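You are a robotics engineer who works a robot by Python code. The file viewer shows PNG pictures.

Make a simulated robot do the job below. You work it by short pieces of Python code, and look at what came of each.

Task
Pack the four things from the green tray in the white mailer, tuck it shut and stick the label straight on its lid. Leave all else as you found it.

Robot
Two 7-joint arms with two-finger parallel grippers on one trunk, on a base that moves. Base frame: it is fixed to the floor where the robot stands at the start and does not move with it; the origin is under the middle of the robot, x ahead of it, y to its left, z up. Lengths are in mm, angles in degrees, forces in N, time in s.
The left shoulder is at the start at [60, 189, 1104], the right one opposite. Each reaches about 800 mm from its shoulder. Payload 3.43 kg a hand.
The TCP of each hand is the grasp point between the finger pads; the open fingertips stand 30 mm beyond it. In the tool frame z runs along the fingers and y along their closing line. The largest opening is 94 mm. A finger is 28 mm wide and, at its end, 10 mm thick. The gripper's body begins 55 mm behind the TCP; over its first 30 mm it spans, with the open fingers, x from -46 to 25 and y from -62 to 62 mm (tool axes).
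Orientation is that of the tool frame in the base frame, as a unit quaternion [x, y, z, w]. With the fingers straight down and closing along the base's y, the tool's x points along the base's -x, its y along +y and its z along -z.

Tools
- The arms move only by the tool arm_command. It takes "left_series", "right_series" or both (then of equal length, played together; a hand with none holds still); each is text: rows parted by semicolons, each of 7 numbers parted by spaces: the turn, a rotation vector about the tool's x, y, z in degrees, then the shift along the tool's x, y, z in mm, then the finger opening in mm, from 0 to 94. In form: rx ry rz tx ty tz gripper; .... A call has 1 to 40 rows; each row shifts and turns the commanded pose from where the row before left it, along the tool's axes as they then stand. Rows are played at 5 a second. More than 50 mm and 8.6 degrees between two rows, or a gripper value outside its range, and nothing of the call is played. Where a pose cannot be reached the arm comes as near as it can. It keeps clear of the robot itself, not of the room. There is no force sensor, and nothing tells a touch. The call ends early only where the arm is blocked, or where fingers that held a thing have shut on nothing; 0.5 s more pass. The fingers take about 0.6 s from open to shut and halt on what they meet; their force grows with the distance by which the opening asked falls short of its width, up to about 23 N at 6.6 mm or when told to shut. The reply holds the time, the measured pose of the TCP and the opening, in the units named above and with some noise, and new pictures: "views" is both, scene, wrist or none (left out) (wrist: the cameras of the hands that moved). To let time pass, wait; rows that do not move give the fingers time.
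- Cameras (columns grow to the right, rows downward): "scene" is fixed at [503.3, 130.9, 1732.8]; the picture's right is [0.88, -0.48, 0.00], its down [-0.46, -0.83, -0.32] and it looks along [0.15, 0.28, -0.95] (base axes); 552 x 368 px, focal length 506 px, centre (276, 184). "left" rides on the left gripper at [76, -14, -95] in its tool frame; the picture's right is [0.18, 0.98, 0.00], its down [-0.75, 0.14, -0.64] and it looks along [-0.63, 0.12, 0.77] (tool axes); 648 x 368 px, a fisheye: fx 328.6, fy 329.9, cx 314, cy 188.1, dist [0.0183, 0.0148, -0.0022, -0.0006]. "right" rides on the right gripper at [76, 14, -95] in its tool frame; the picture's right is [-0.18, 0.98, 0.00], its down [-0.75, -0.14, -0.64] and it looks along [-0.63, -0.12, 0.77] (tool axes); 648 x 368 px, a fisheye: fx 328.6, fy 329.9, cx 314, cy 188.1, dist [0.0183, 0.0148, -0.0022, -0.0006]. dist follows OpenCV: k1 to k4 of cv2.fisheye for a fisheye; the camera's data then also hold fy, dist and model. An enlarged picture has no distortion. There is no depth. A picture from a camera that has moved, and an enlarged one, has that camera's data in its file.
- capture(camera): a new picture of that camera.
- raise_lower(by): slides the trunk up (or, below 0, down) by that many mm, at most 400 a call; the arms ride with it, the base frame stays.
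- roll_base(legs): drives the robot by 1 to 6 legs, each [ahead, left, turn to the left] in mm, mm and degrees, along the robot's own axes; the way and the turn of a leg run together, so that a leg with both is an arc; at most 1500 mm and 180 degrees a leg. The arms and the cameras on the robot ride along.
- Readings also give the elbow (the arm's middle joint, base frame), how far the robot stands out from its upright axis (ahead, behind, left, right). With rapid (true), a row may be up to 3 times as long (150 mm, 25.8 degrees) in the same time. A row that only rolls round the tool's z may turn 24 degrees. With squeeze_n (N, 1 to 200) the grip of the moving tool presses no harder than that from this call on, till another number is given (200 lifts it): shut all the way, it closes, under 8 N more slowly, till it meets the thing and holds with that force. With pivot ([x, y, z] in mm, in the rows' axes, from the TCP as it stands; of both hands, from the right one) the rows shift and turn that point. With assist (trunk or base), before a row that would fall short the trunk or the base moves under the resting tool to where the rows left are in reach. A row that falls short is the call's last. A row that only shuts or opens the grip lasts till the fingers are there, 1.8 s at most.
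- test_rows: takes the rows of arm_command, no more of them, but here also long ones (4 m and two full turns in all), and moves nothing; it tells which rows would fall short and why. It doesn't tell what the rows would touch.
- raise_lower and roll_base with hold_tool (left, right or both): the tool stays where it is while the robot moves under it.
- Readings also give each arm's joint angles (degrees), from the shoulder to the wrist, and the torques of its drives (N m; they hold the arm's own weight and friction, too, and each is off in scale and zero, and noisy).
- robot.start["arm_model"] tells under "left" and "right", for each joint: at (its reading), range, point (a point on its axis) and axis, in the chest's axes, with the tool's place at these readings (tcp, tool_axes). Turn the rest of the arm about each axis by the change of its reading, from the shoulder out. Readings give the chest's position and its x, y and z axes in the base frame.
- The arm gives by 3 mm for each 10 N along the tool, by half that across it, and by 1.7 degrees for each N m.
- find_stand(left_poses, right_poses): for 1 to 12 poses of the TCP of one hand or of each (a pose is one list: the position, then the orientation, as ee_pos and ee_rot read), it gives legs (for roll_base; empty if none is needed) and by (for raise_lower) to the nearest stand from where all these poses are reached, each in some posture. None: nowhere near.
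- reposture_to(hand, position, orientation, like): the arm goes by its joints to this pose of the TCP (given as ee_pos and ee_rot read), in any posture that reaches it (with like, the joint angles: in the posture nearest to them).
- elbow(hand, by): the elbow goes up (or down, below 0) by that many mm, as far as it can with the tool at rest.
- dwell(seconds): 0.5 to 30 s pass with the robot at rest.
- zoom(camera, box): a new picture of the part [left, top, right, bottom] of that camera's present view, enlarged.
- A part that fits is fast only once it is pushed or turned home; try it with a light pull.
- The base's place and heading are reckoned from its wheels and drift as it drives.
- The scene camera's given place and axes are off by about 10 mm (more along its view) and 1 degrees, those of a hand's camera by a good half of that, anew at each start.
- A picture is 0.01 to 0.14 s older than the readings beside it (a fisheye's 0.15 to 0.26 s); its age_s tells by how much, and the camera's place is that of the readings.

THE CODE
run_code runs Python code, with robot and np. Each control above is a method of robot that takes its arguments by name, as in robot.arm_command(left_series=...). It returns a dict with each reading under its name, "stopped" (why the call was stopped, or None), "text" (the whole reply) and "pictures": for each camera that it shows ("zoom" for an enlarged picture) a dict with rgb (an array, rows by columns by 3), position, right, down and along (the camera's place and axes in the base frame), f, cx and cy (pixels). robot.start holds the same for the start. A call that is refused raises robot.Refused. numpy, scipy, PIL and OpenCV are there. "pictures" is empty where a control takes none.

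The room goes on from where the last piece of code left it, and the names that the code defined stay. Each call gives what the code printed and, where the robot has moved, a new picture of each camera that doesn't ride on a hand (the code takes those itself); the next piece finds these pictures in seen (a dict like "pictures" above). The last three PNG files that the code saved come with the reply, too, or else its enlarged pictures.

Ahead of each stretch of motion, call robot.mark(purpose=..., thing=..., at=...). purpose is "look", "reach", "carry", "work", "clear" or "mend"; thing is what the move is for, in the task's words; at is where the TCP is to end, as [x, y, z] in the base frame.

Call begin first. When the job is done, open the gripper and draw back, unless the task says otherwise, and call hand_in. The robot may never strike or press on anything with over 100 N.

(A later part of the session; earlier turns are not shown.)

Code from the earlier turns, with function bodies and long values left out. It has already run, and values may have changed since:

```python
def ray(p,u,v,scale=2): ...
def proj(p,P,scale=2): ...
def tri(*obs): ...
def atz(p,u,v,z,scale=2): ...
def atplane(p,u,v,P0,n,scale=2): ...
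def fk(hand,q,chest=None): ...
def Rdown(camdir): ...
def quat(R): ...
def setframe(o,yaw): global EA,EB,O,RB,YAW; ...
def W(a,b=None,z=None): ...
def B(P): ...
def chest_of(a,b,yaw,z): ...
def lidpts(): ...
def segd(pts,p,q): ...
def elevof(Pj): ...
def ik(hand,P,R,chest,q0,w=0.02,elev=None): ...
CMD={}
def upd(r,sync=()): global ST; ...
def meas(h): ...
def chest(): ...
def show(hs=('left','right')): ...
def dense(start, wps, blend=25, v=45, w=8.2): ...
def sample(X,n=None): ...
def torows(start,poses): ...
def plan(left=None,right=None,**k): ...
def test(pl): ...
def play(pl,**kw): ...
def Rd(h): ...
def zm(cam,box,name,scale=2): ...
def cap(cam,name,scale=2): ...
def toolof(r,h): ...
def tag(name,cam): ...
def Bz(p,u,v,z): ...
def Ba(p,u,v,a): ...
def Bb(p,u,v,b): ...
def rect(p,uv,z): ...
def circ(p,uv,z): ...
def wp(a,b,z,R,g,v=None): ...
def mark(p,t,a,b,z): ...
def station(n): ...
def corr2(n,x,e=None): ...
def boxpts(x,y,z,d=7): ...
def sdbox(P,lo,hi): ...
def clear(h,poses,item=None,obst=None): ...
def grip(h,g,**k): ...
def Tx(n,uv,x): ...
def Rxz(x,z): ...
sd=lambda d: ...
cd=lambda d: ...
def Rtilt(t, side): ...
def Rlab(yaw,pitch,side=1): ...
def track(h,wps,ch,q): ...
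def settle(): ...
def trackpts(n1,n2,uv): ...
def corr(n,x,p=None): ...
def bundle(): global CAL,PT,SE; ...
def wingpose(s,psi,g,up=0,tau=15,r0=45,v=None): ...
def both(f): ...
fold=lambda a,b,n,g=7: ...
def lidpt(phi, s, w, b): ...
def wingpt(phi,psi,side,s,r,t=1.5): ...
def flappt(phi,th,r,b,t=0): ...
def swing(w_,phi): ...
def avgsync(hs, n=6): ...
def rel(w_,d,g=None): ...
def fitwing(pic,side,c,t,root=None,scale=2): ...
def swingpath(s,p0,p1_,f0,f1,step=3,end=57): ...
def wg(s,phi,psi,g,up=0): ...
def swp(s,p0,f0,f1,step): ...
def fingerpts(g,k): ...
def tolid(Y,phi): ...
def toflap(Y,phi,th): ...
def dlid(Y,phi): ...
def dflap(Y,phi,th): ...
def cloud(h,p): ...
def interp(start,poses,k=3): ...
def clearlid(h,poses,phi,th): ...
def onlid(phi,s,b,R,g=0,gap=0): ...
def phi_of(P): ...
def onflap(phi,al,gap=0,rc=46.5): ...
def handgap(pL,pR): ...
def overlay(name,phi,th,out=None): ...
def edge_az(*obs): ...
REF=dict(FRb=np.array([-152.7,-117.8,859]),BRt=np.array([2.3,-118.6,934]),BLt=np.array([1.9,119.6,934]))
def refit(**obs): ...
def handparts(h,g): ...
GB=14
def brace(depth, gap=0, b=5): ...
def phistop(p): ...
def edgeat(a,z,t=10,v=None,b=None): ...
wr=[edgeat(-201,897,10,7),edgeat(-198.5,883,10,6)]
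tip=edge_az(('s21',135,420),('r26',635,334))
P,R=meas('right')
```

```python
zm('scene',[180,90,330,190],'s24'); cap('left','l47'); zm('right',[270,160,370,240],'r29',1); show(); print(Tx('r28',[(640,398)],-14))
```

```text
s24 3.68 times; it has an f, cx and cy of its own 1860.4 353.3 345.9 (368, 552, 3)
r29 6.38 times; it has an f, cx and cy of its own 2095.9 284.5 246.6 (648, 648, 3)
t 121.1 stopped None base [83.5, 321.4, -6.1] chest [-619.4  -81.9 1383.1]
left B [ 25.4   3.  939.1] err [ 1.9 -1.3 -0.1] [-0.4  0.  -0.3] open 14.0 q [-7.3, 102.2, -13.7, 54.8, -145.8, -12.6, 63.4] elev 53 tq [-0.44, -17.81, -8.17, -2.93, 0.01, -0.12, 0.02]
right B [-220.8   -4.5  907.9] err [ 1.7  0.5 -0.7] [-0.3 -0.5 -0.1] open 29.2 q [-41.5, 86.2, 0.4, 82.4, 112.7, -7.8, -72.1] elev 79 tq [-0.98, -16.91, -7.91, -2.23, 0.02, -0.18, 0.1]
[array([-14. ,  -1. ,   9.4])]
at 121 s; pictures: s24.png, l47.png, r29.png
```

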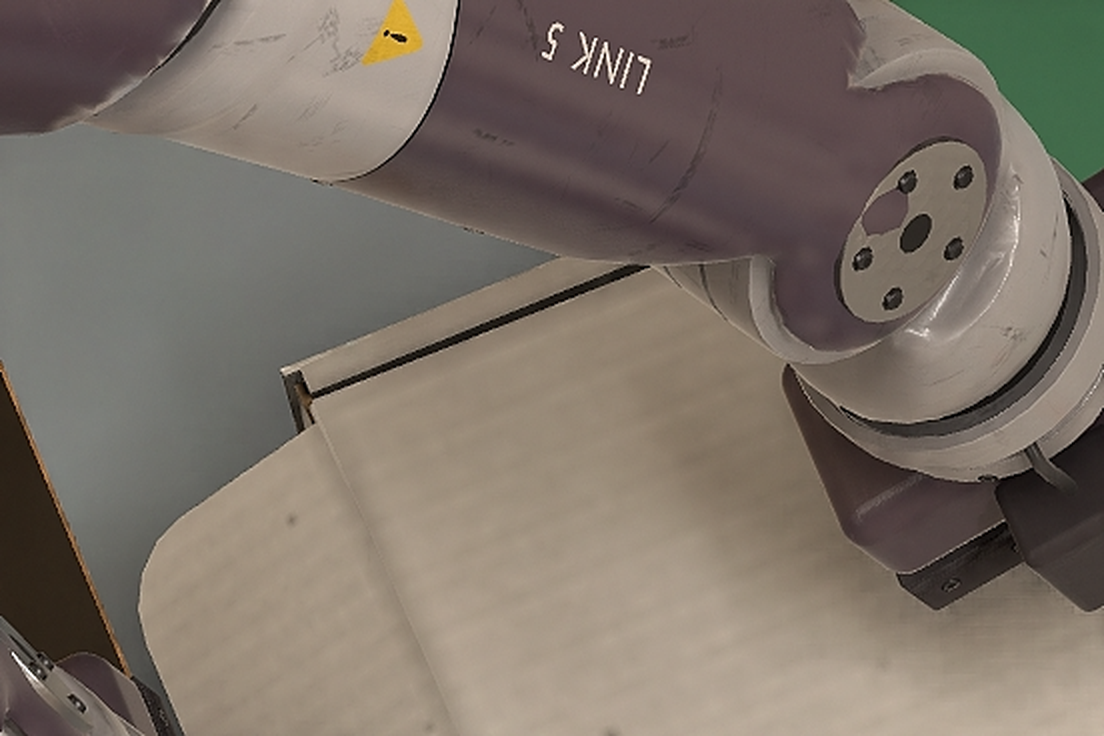

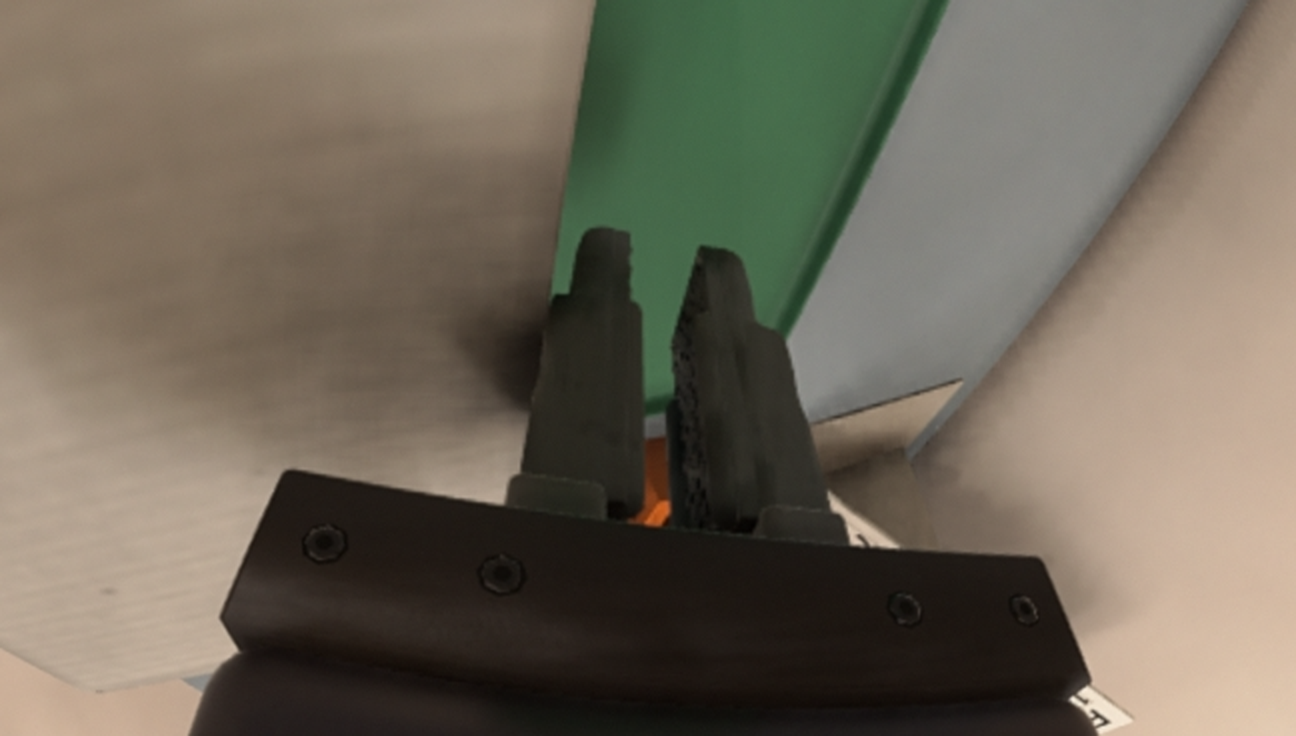

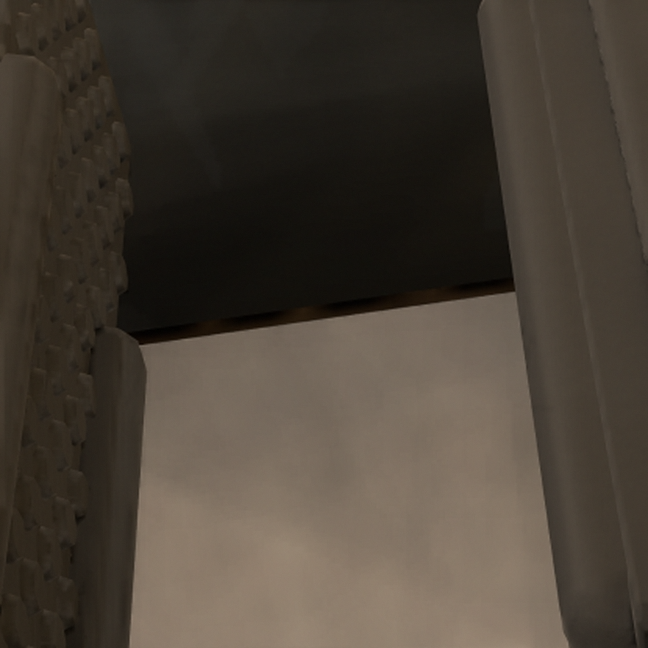

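```python
REF.update(FRt=np.array([-152.9,-118.7,932.3]),FLt=np.array([-152.9,119.3,932.3]))
refit(FRb=('s23',433,603),FRt=('s23',430,549),BRt=('s23',1069,272),FLt=('s24',281,370))
P,R=meas('right'); print(B(P+R@np.array([-14,0,30]))); BF=float(B(CMD['right'][0])[1])
mark('work','tuck flap of the mailer',*B(edgeat(-143,938)[0]))
pl=plan(right=[edgeat(-176,903,10,6),edgeat(-167,922,10,6)],blend=15); r=test(pl); assert 'every row is in reach' in r['text']
play(pl); settle(); cap('right','r30'); zm('scene',[215,190,365,290],'s25'); zm('scene',[180,90,330,190],'s26');
```

```text
shift [3.5 2.3] yaw 0.50 res [[0.0, 0.7], [-0.2, -1.1], [-0.1, 0.5], [0.3, -0.1]]
[-205.1   -5.2  880.9]
11 rows: every row is in reach
t 123.6 stopped None base [83.6, 321.4, -6.1] chest [-623.8  -78.6 1383.1]
right B [-185.    -5.1  947.6] err [ 1.   0.2 -1.5] [-0.  -0.2  0.1] open 29.0 q [-38.0, 86.1, -9.9, 86.7, 144.6, -10.8, -108.4] elev 73 tq [0.12, -18.43, -9.11, -3.12, -0.05, 0.09, 0.03]
s25 3.68 times; it has an f, cx and cy of its own 1860.4 224.5 -22.1 (368, 552, 3)
s26 3.68 times; it has an f, cx and cy of its own 1860.4 353.3 345.9 (368, 552, 3)
at 124 s; pictures: scene, r30.png, s25.png, s26.png
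```

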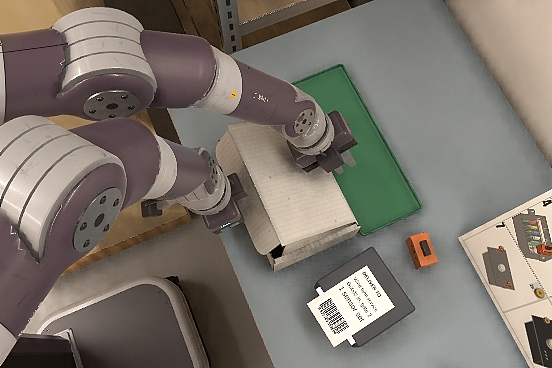

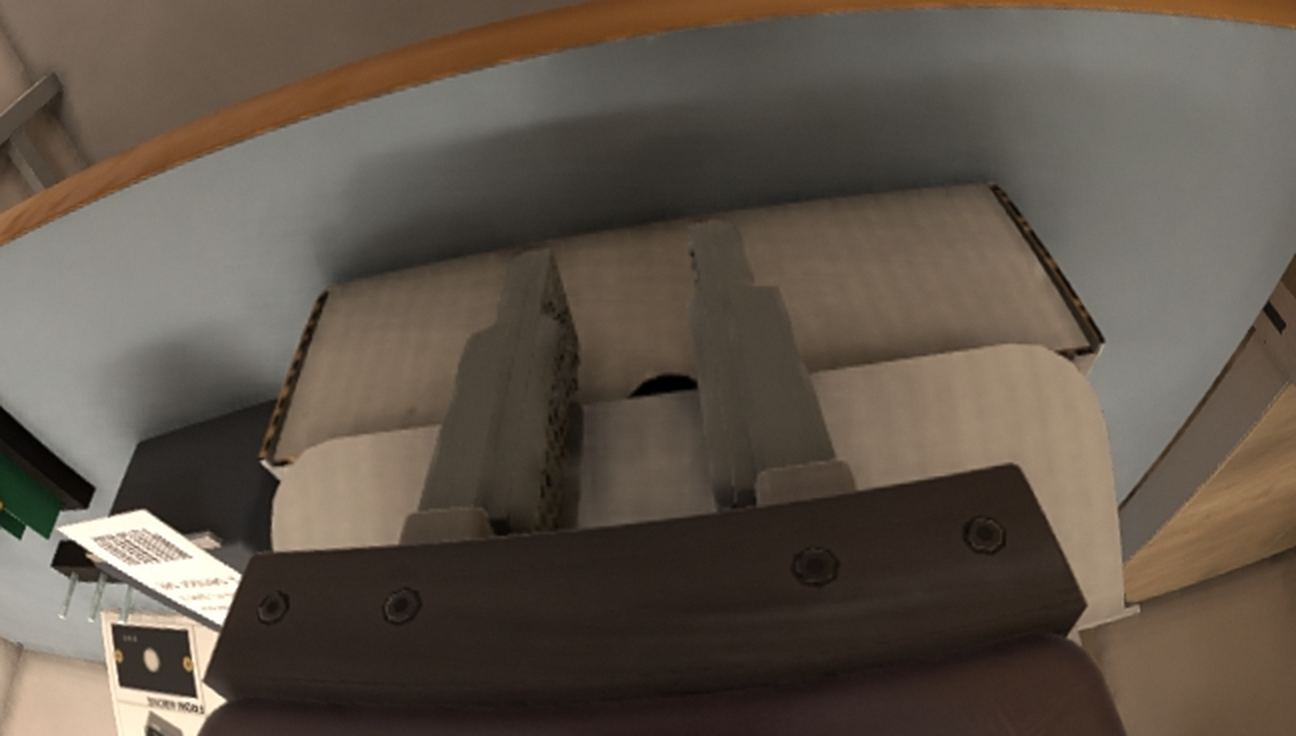

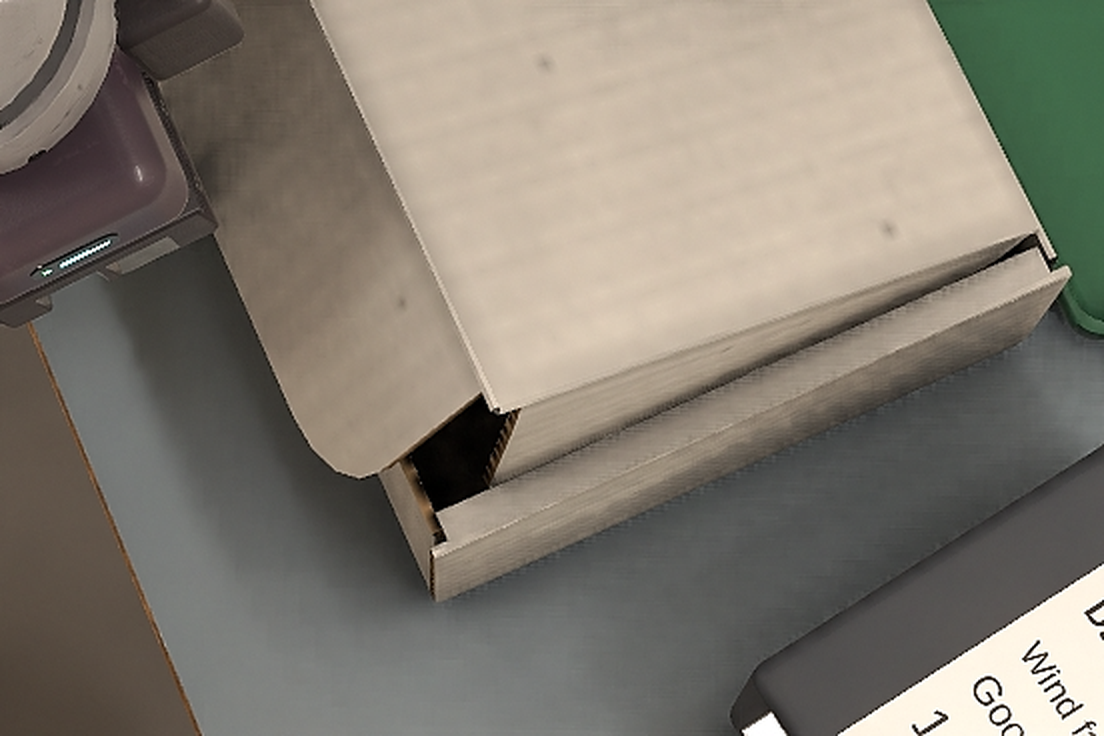

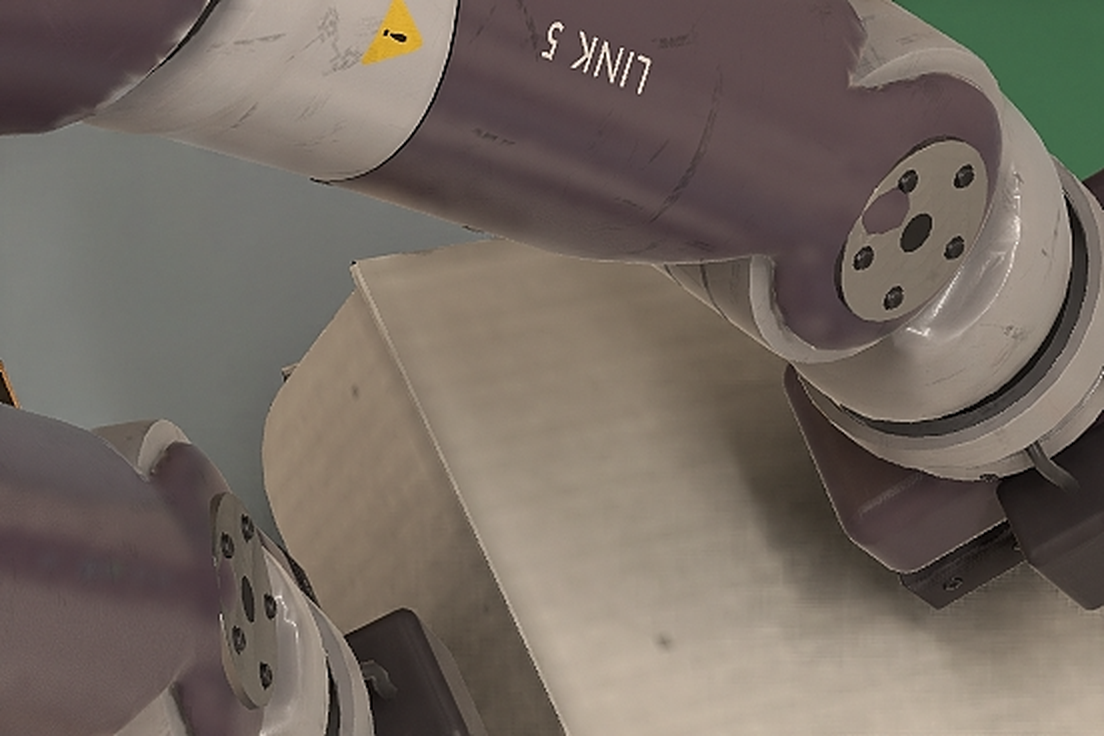

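```python
print(Bz('r30',261,459,932.3),Bz('r30',1104,343,932.3),Bz('r30',322,291,859),Bz('r30',997,183,859))
pl=plan(right=[edgeat(-159,938,11,6),edgeat(-143,938.5,12,5)],blend=12); r=test(pl); assert 'every row is in reach' in r['text']
play(pl); settle(); show(); cap('right','r31'); zm('scene',[215,190,365,290],'s27'); cap('left','l48');
```

```text
[-154.1 -118.4  932.3] [-153.1  115.9  932.3] [-151.6 -120.6  859. ] [-152.4  116.5  859. ]
7 rows: every row is in reach
t 125.9 stopped None base [83.6, 321.4, -6.2] chest [-623.   -78.2 1383.8]
right B [-163.    -5.8  963.9] err [-0.1 -0.5 -1. ] [-0.2 -0.2  0.1] open 29.0 q [-36.9, 85.0, -10.6, 85.5, 143.7, -12.6, -109.0] elev 70 tq [-0.17, -19.63, -9.57, -3.41, -0.22, 0.31, 0.04]
t 126.4 stopped None base [83.6, 321.4, -6.2] chest [-623.1  -78.2 1383.7]
left B [ 20.9   0.7 940.5] err [ 0.8 -1.1  1.3] [-0.2  0.2 -0.3] open 14.1 q [-7.4, 102.1, -13.7, 54.9, -146.6, -12.8, 64.1] elev 53 tq [-0.28, -16.14, -6.67, -1.9, 0.05, -0.46, 0.06]
right B [-163.1   -5.8  963.9] err [-0.2 -0.5 -1. ] [-0.2 -0.2  0.1] open 29.0 q [-36.9, 85.0, -10.6, 85.5, 143.6, -12.6, -108.9] elev 70 tq [-0.27, -19.08, -9.86, -3.96, -0.2, 0.24, 0.06]
s27 3.68 times; it has an f, cx and cy of its own 1860.4 224.5 -22.1 (368, 552, 3)
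at 126 s; pictures: scene, r31.png, s27.png, l48.png
```

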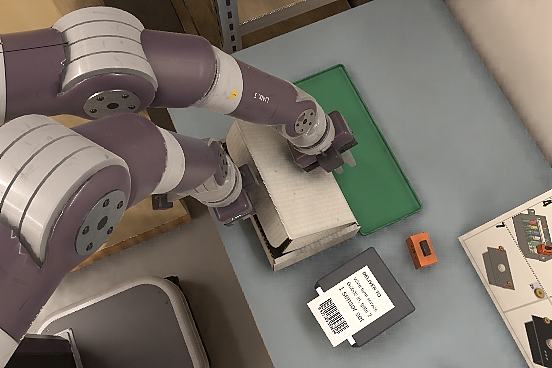

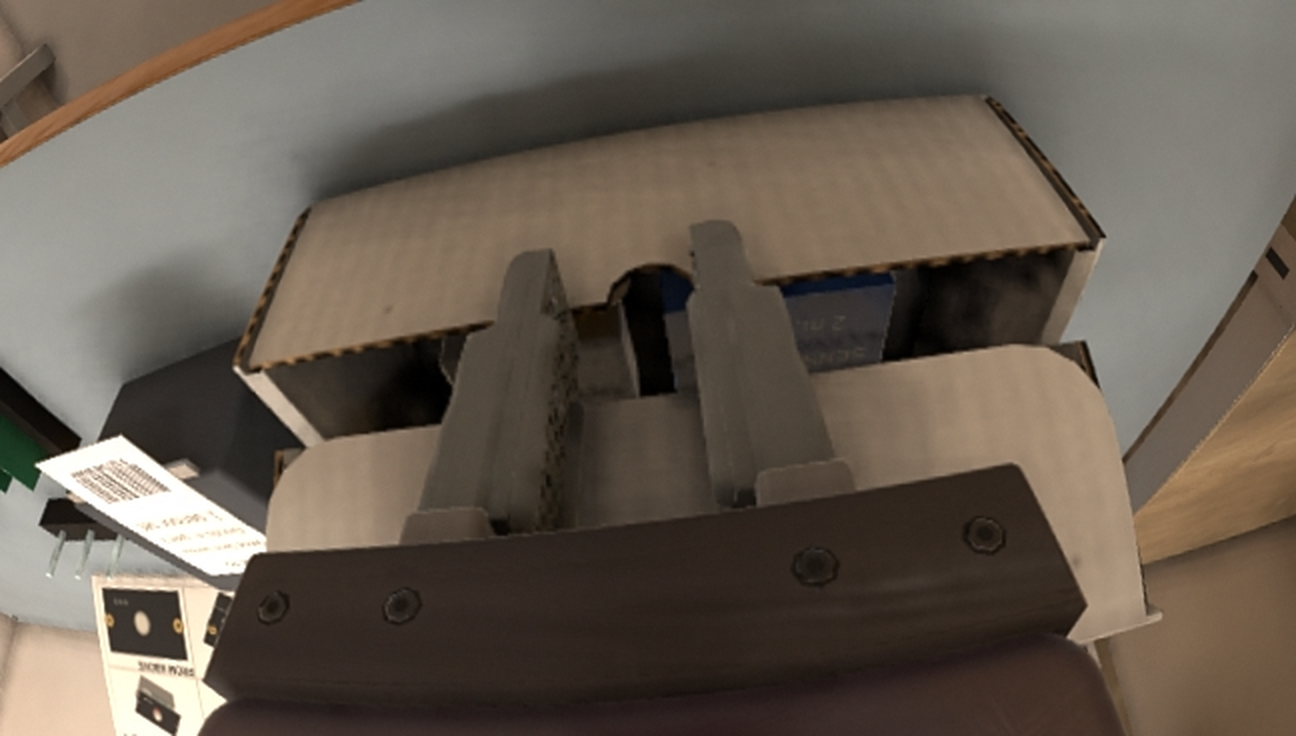

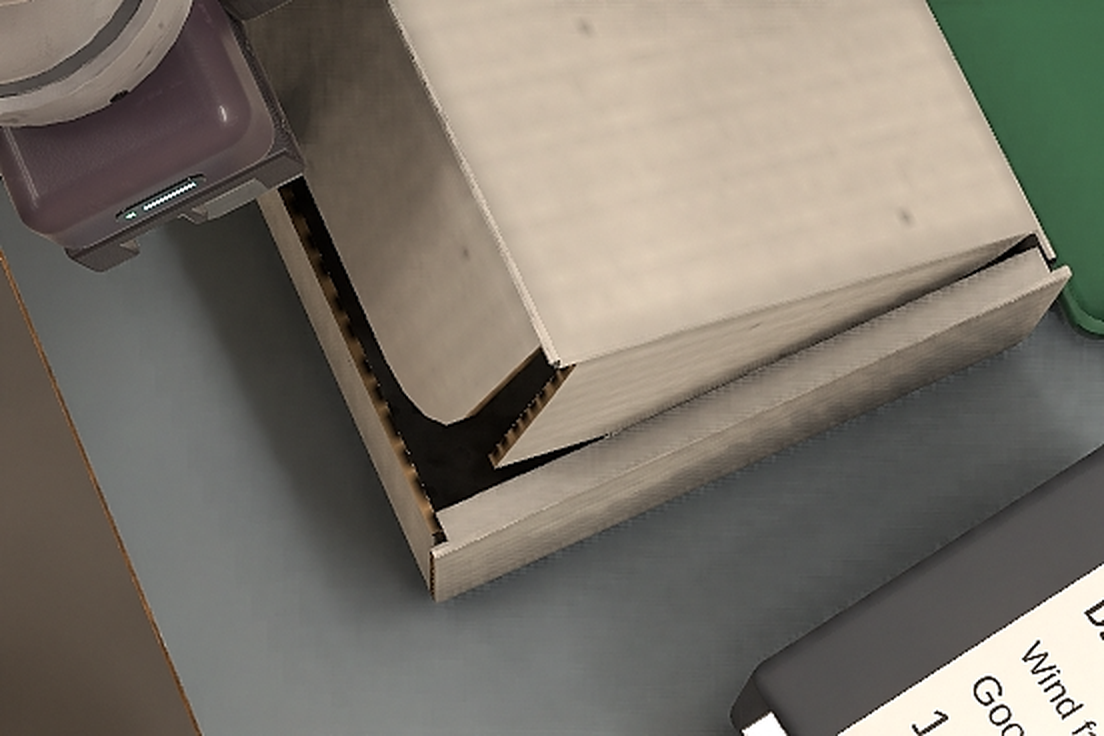

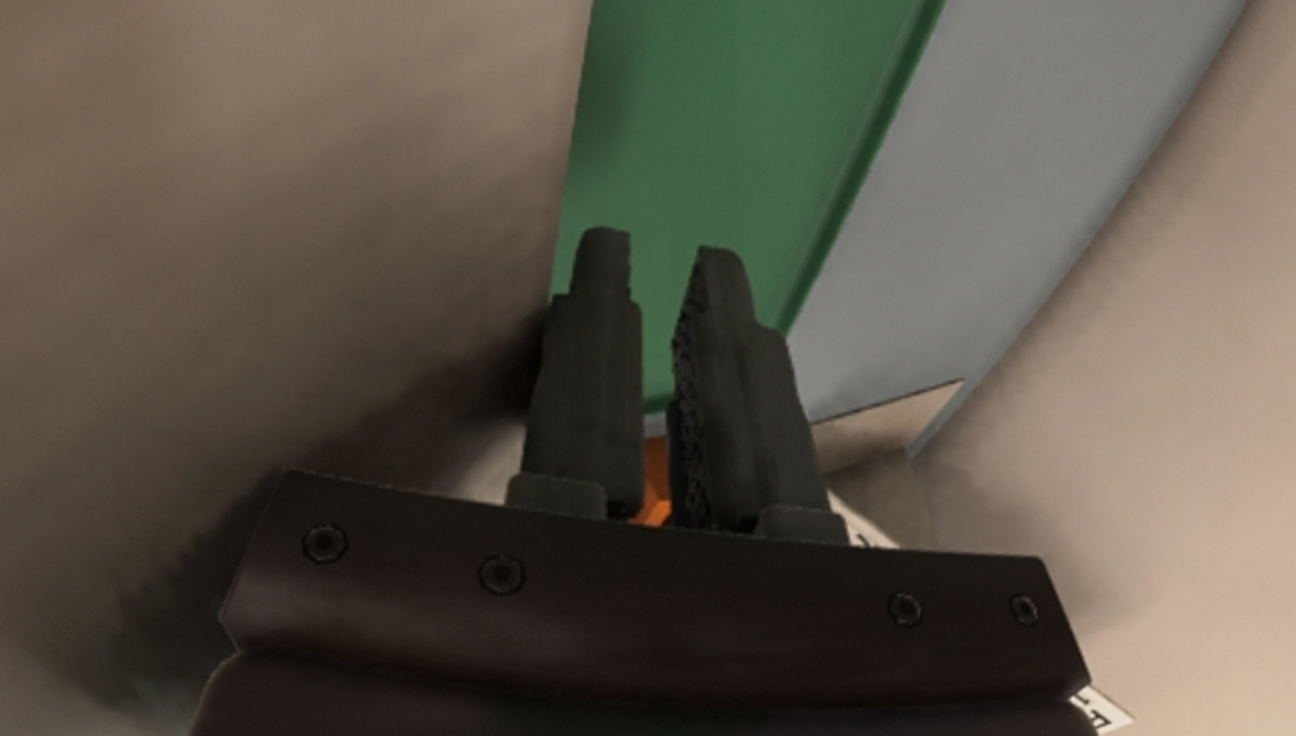

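```python
def withg(w_,g): return [w_[0],w_[1],g]
print(handgap(CMD['left'],withg(edgeat(-138,976,12),90)))
gs=[48,68,88,70,52,34,16,34]
rows=[withg(edgeat(-143-4.3*k/7,938.5+21*k/7,12),g) for k,g in enumerate(gs)]
L0=CMD['left']; lrows=[[L0[0]+L0[1][:,2]*3.5*k/7,L0[1],GB] for k in range(8)]
pl=dict(right=rows,left=lrows)
r=test(dict(right=rows+[withg(edgeat(-138,976,13),70)],left=lrows+[lrows[-1]])); assert 'every row is in reach' in r['text']
mark('work','tuck flap of the mailer',*B(edgeat(-138,976,12)[0]))
play(pl,squeeze_n=200); settle(); cap('right','r32'); zm('scene',[215,190,365,290],'s28');
```

```text
27.8
9 rows: every row is in reach
t 128.7 stopped None base [83.5, 321.4, -6.1] chest [-625.1  -78.6 1384.3]
right B [-167.3   -6.2  984.3] err [-0.1 -0.9 -1.6] [-0.4  0.2 -0.1] open 32.9 q [-37.1, 81.3, -10.3, 88.9, 145.1, -12.9, -110.1] elev 70 tq [0.08, -20.65, -11.2, -4.96, -0.15, 0.34, 0.07]
left B [ 21.3   1.3 941.5] err [-0.2  0.1  5.4] [ 0.1  0.9 -0.3] open 14.5 q [-7.4, 102.0, -13.7, 54.1, -151.4, -14.0, 68.8] elev 52 tq [-0.33, -11.46, -3.15, -0.14, 0.09, -0.64, 0.27]
s28 3.68 times; it has an f, cx and cy of its own 1860.4 224.5 -22.1 (368, 552, 3)
at 129 s; pictures: scene, r32.png, s28.png
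```

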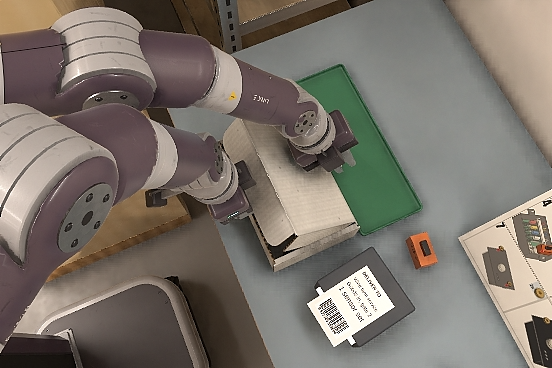

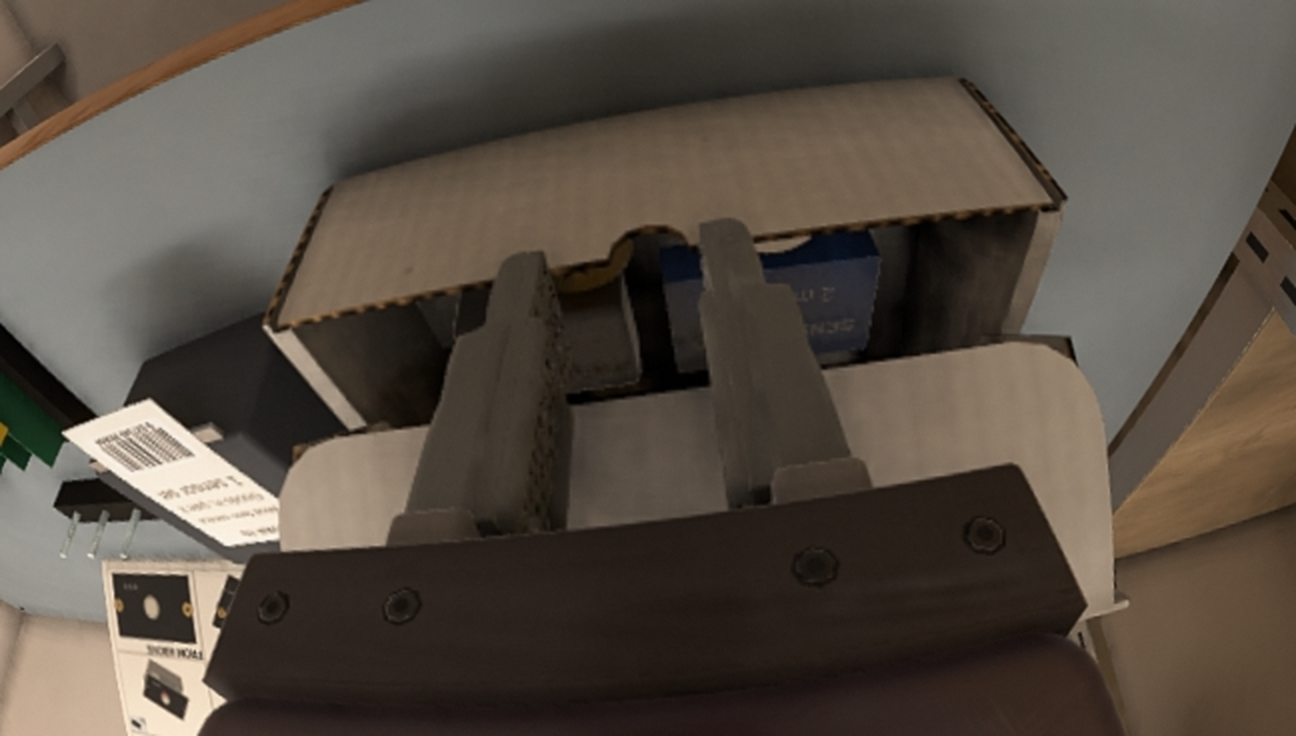

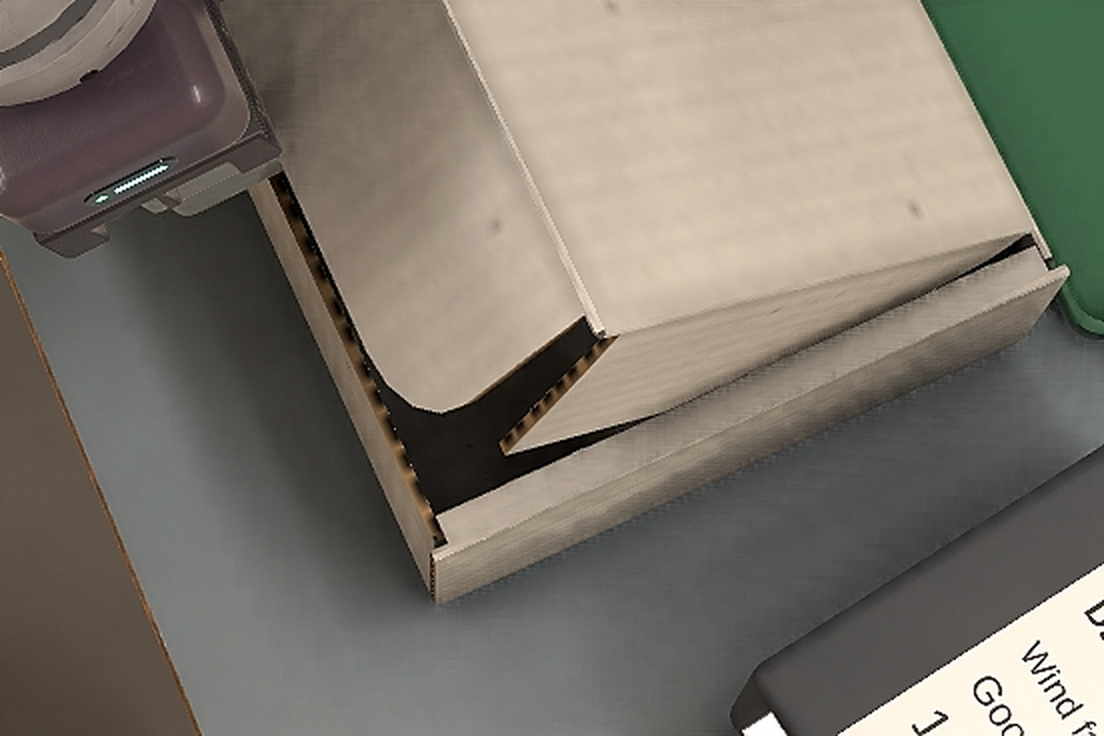

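```python
def tipat(phi,al,t=12,ov=20.6,v=None):
    c=flappt(phi,al-phi,67,0,-1.5); return edgeat(c[0]+ov*sd(t),c[2]-ov*cd(t),t,v)
GF=34
mark('mend','tuck flap of the mailer',*B(tipat(57.5,103)[0]))
pl=plan(right=[tipat(55,146,13,v=8)]+[tipat(57.5,a,15,v=9) for a in (138,126,114,103)],blend=12); r=test(pl); assert 'every row is in reach' in r['text']
play(pl); settle(); show(); cap('right','r33'); zm('scene',[160,100,400,290],'s29');
```

```text
9 rows: every row is in reach
t 131.8 stopped None base [83.6, 321.4, -6.2] chest [-624.8  -78.7 1384.3]
right B [-204.    -5.4 1005.4] err [ 1.2 -0.1  0.5] [-0.3 -0.2 -0.1] open 33.5 q [-41.1, 62.8, 15.4, 87.0, 107.4, -10.6, -68.4] elev 75 tq [-1.06, -16.83, -8.25, -2.68, -0.06, -0.17, 0.07]
t 132.3 stopped None base [83.6, 321.4, -6.1] chest [-624.8  -78.6 1384.3]
left B [ 22.1  -0.1 937.5] err [ 0.6 -1.3  1.4] [-0.3  0.3 -0.2] open 14.4 q [-7.5, 103.5, -15.0, 54.2, -148.5, -13.3, 66.2] elev 53 tq [-0.31, -16.56, -7.26, -2.57, 0.16, 0.01, 0.11]
right B [-204.1   -5.4 1005.3] err [ 1.1 -0.1  0.4] [-0.4 -0.2  0. ] open 33.5 q [-41.1, 62.8, 15.4, 87.0, 107.5, -10.6, -68.5] elev 75 tq [-0.98, -16.37, -8.22, -2.12, -0.01, -0.2, 0.08]
s29 1.94 times; it has an f, cx and cy of its own 979.1 268.3 162.7 (368, 552, 3)
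at 132 s; pictures: scene, r33.png, s29.png
```

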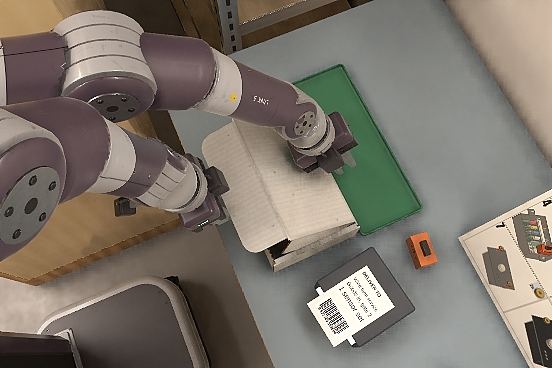

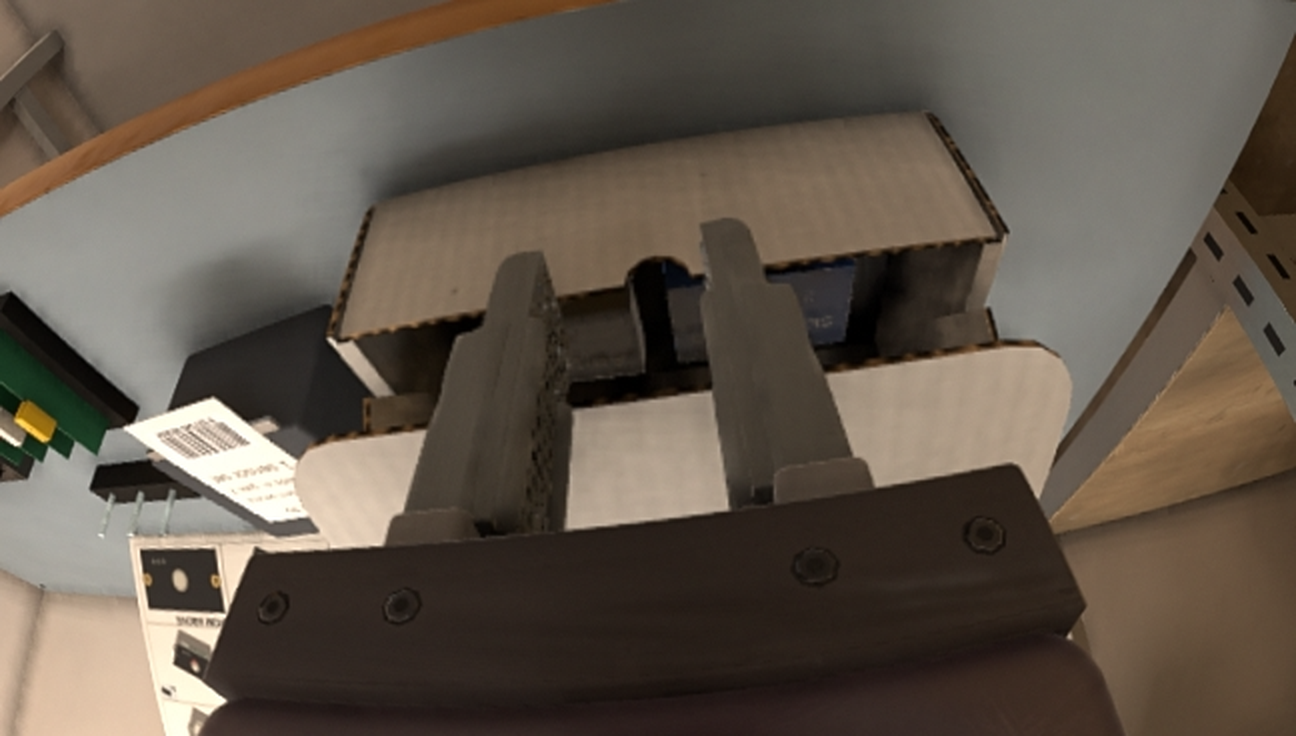

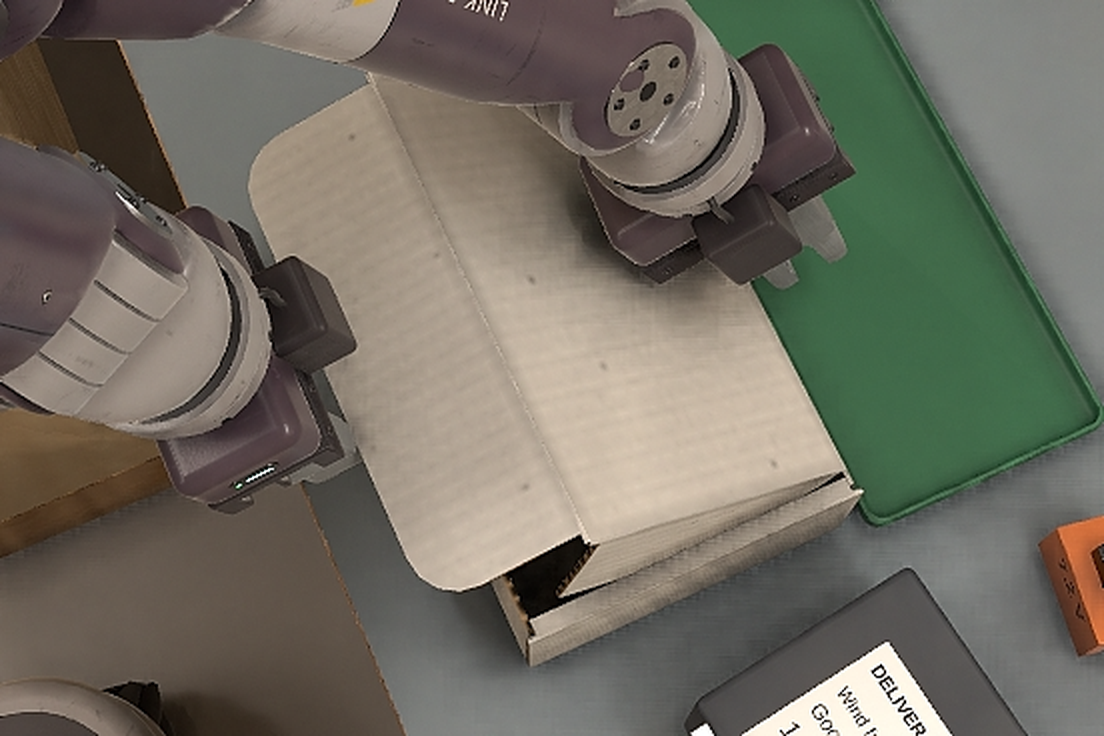

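```python
pl=plan(right=[edgeat(-195,996,17,8),edgeat(-200,1025,18,15)],blend=12); play(pl); settle(); cap('right','r34'); zm('scene',[160,100,400,290],'s30');
```

```text
t 134.4 stopped None base [83.6, 321.4, -6.2] chest [-624.8  -78.7 1384.1]
right B [-221.8   -4.2 1047.9] err [ 0.8  1.1 -1.3] [-0.2  0.  -0.2] open 33.6 q [-43.8, 39.5, 45.5, 75.1, 117.7, -14.1, -76.5] elev 70 tq [-1.23, -14.33, -8.9, -2.68, 0.04, -0.11, 0.03]
s30 1.94 times; it has an f, cx and cy of its own 979.1 268.3 162.7 (368, 552, 3)
at 135 s; pictures: scene, r34.png, s30.png
```

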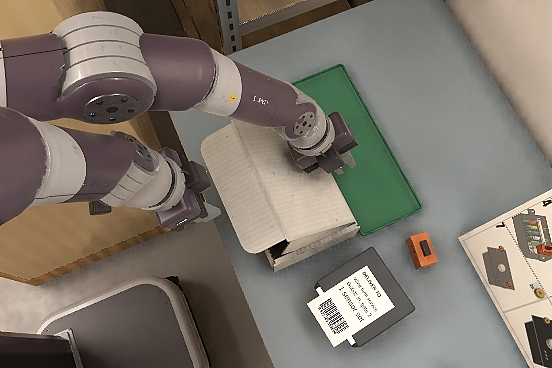

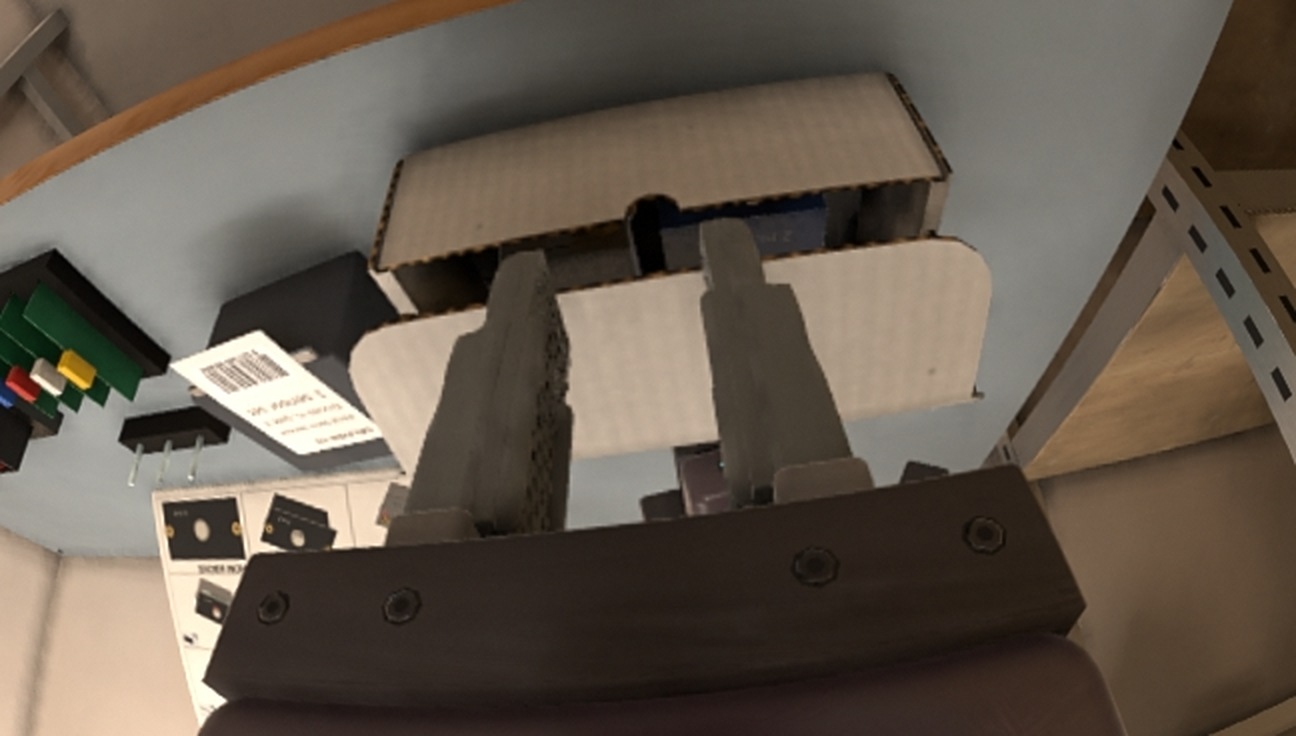

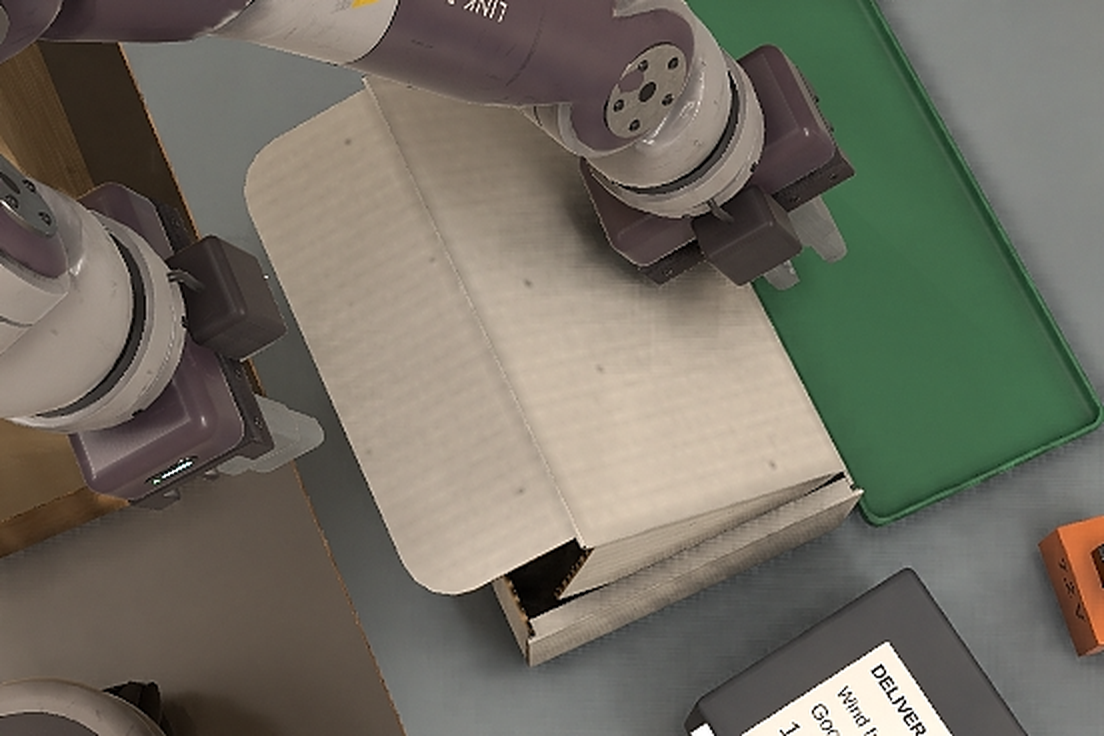

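```python
cr=edge_az(('s30',478,330),('r34',640,451)); tip=edge_az(('s30',300,330),('r34',635,281)); ph=phi_of([cr[0],0,cr[1]-1.5]); al=np.degrees(np.arctan2(cr[0]-tip[0],tip[1]-cr[1])); print(cr,tip,ph,np.linalg.norm(tip-cr),al)
def faceat(phi,al,t=13,rc=51,gap=0,v=None):
    c=flappt(phi,al-phi,rc,0,-1.5-gap); return edgeat(c[0],c[2],t,v)
PH=58
mark('work','tuck flap of the mailer',*B(faceat(59,162)[0]))
pl=plan(right=[faceat(PH,al,14,gap=10,v=18),faceat(PH,al,v=7)]+[faceat(PH+(a-100)/62,a,v=7) for a in (110,120,130,140,150,157,163)],blend=12); r=test(pl); assert 'every row is in reach' in r['text']
assert abs(ph[0]-PH)<2.5
play(pl); settle(); show(); cap('right','r35'); overlay('r35',59,104); zm('scene',[215,190,365,290],'s31');
```

```text
[-127. 1017.] [-190.2  998. ] (np.float64(57.4), np.float64(152.5)) 65.99424217308658 106.73250738236872
12 rows: every row is in reach
t 138.3 stopped None base [83.5, 321.4, -6.1] chest [-624.3  -78.7 1381. ]
right B [-163.6   -7.7  987.2] err [-1.1 -2.4 -0.2] [-0.2 -0.1 -0.2] open 33.6 q [-37.1, 53.4, 54.3, 39.4, 159.7, -23.6, -125.6] elev 57 tq [-0.36, -17.48, -9.5, -5.1, -0.3, 0.6, 0.17]
t 138.8 stopped None base [83.5, 321.4, -6.1] chest [-624.3  -78.8 1381. ]
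left B [ 22.5  -1.  937.1] err [ 1.  -2.2  1. ] [-0.2 -0.   0. ] open 13.9 q [-7.5, 110.5, -27.7, 59.1, -149.5, -13.7, 67.4] elev 52 tq [-0.25, -18.02, -8.61, -3.28, -0.01, 0.12, 0.04]
right B [-163.6   -7.7  987.3] err [-1.1 -2.4 -0.1] [-0.2 -0.2 -0.2] open 33.6 q [-37.1, 53.3, 54.4, 39.4, 159.6, -23.6, -125.5] elev 57 tq [-0.37, -17.33, -9.84, -5.01, -0.24, 0.57, 0.14]
s31 3.68 times; it has an f, cx and cy of its own 1860.4 224.5 -22.1 (368, 552, 3)
at 139 s; pictures: scene, r35.png, r35_o.png, s31.png
```

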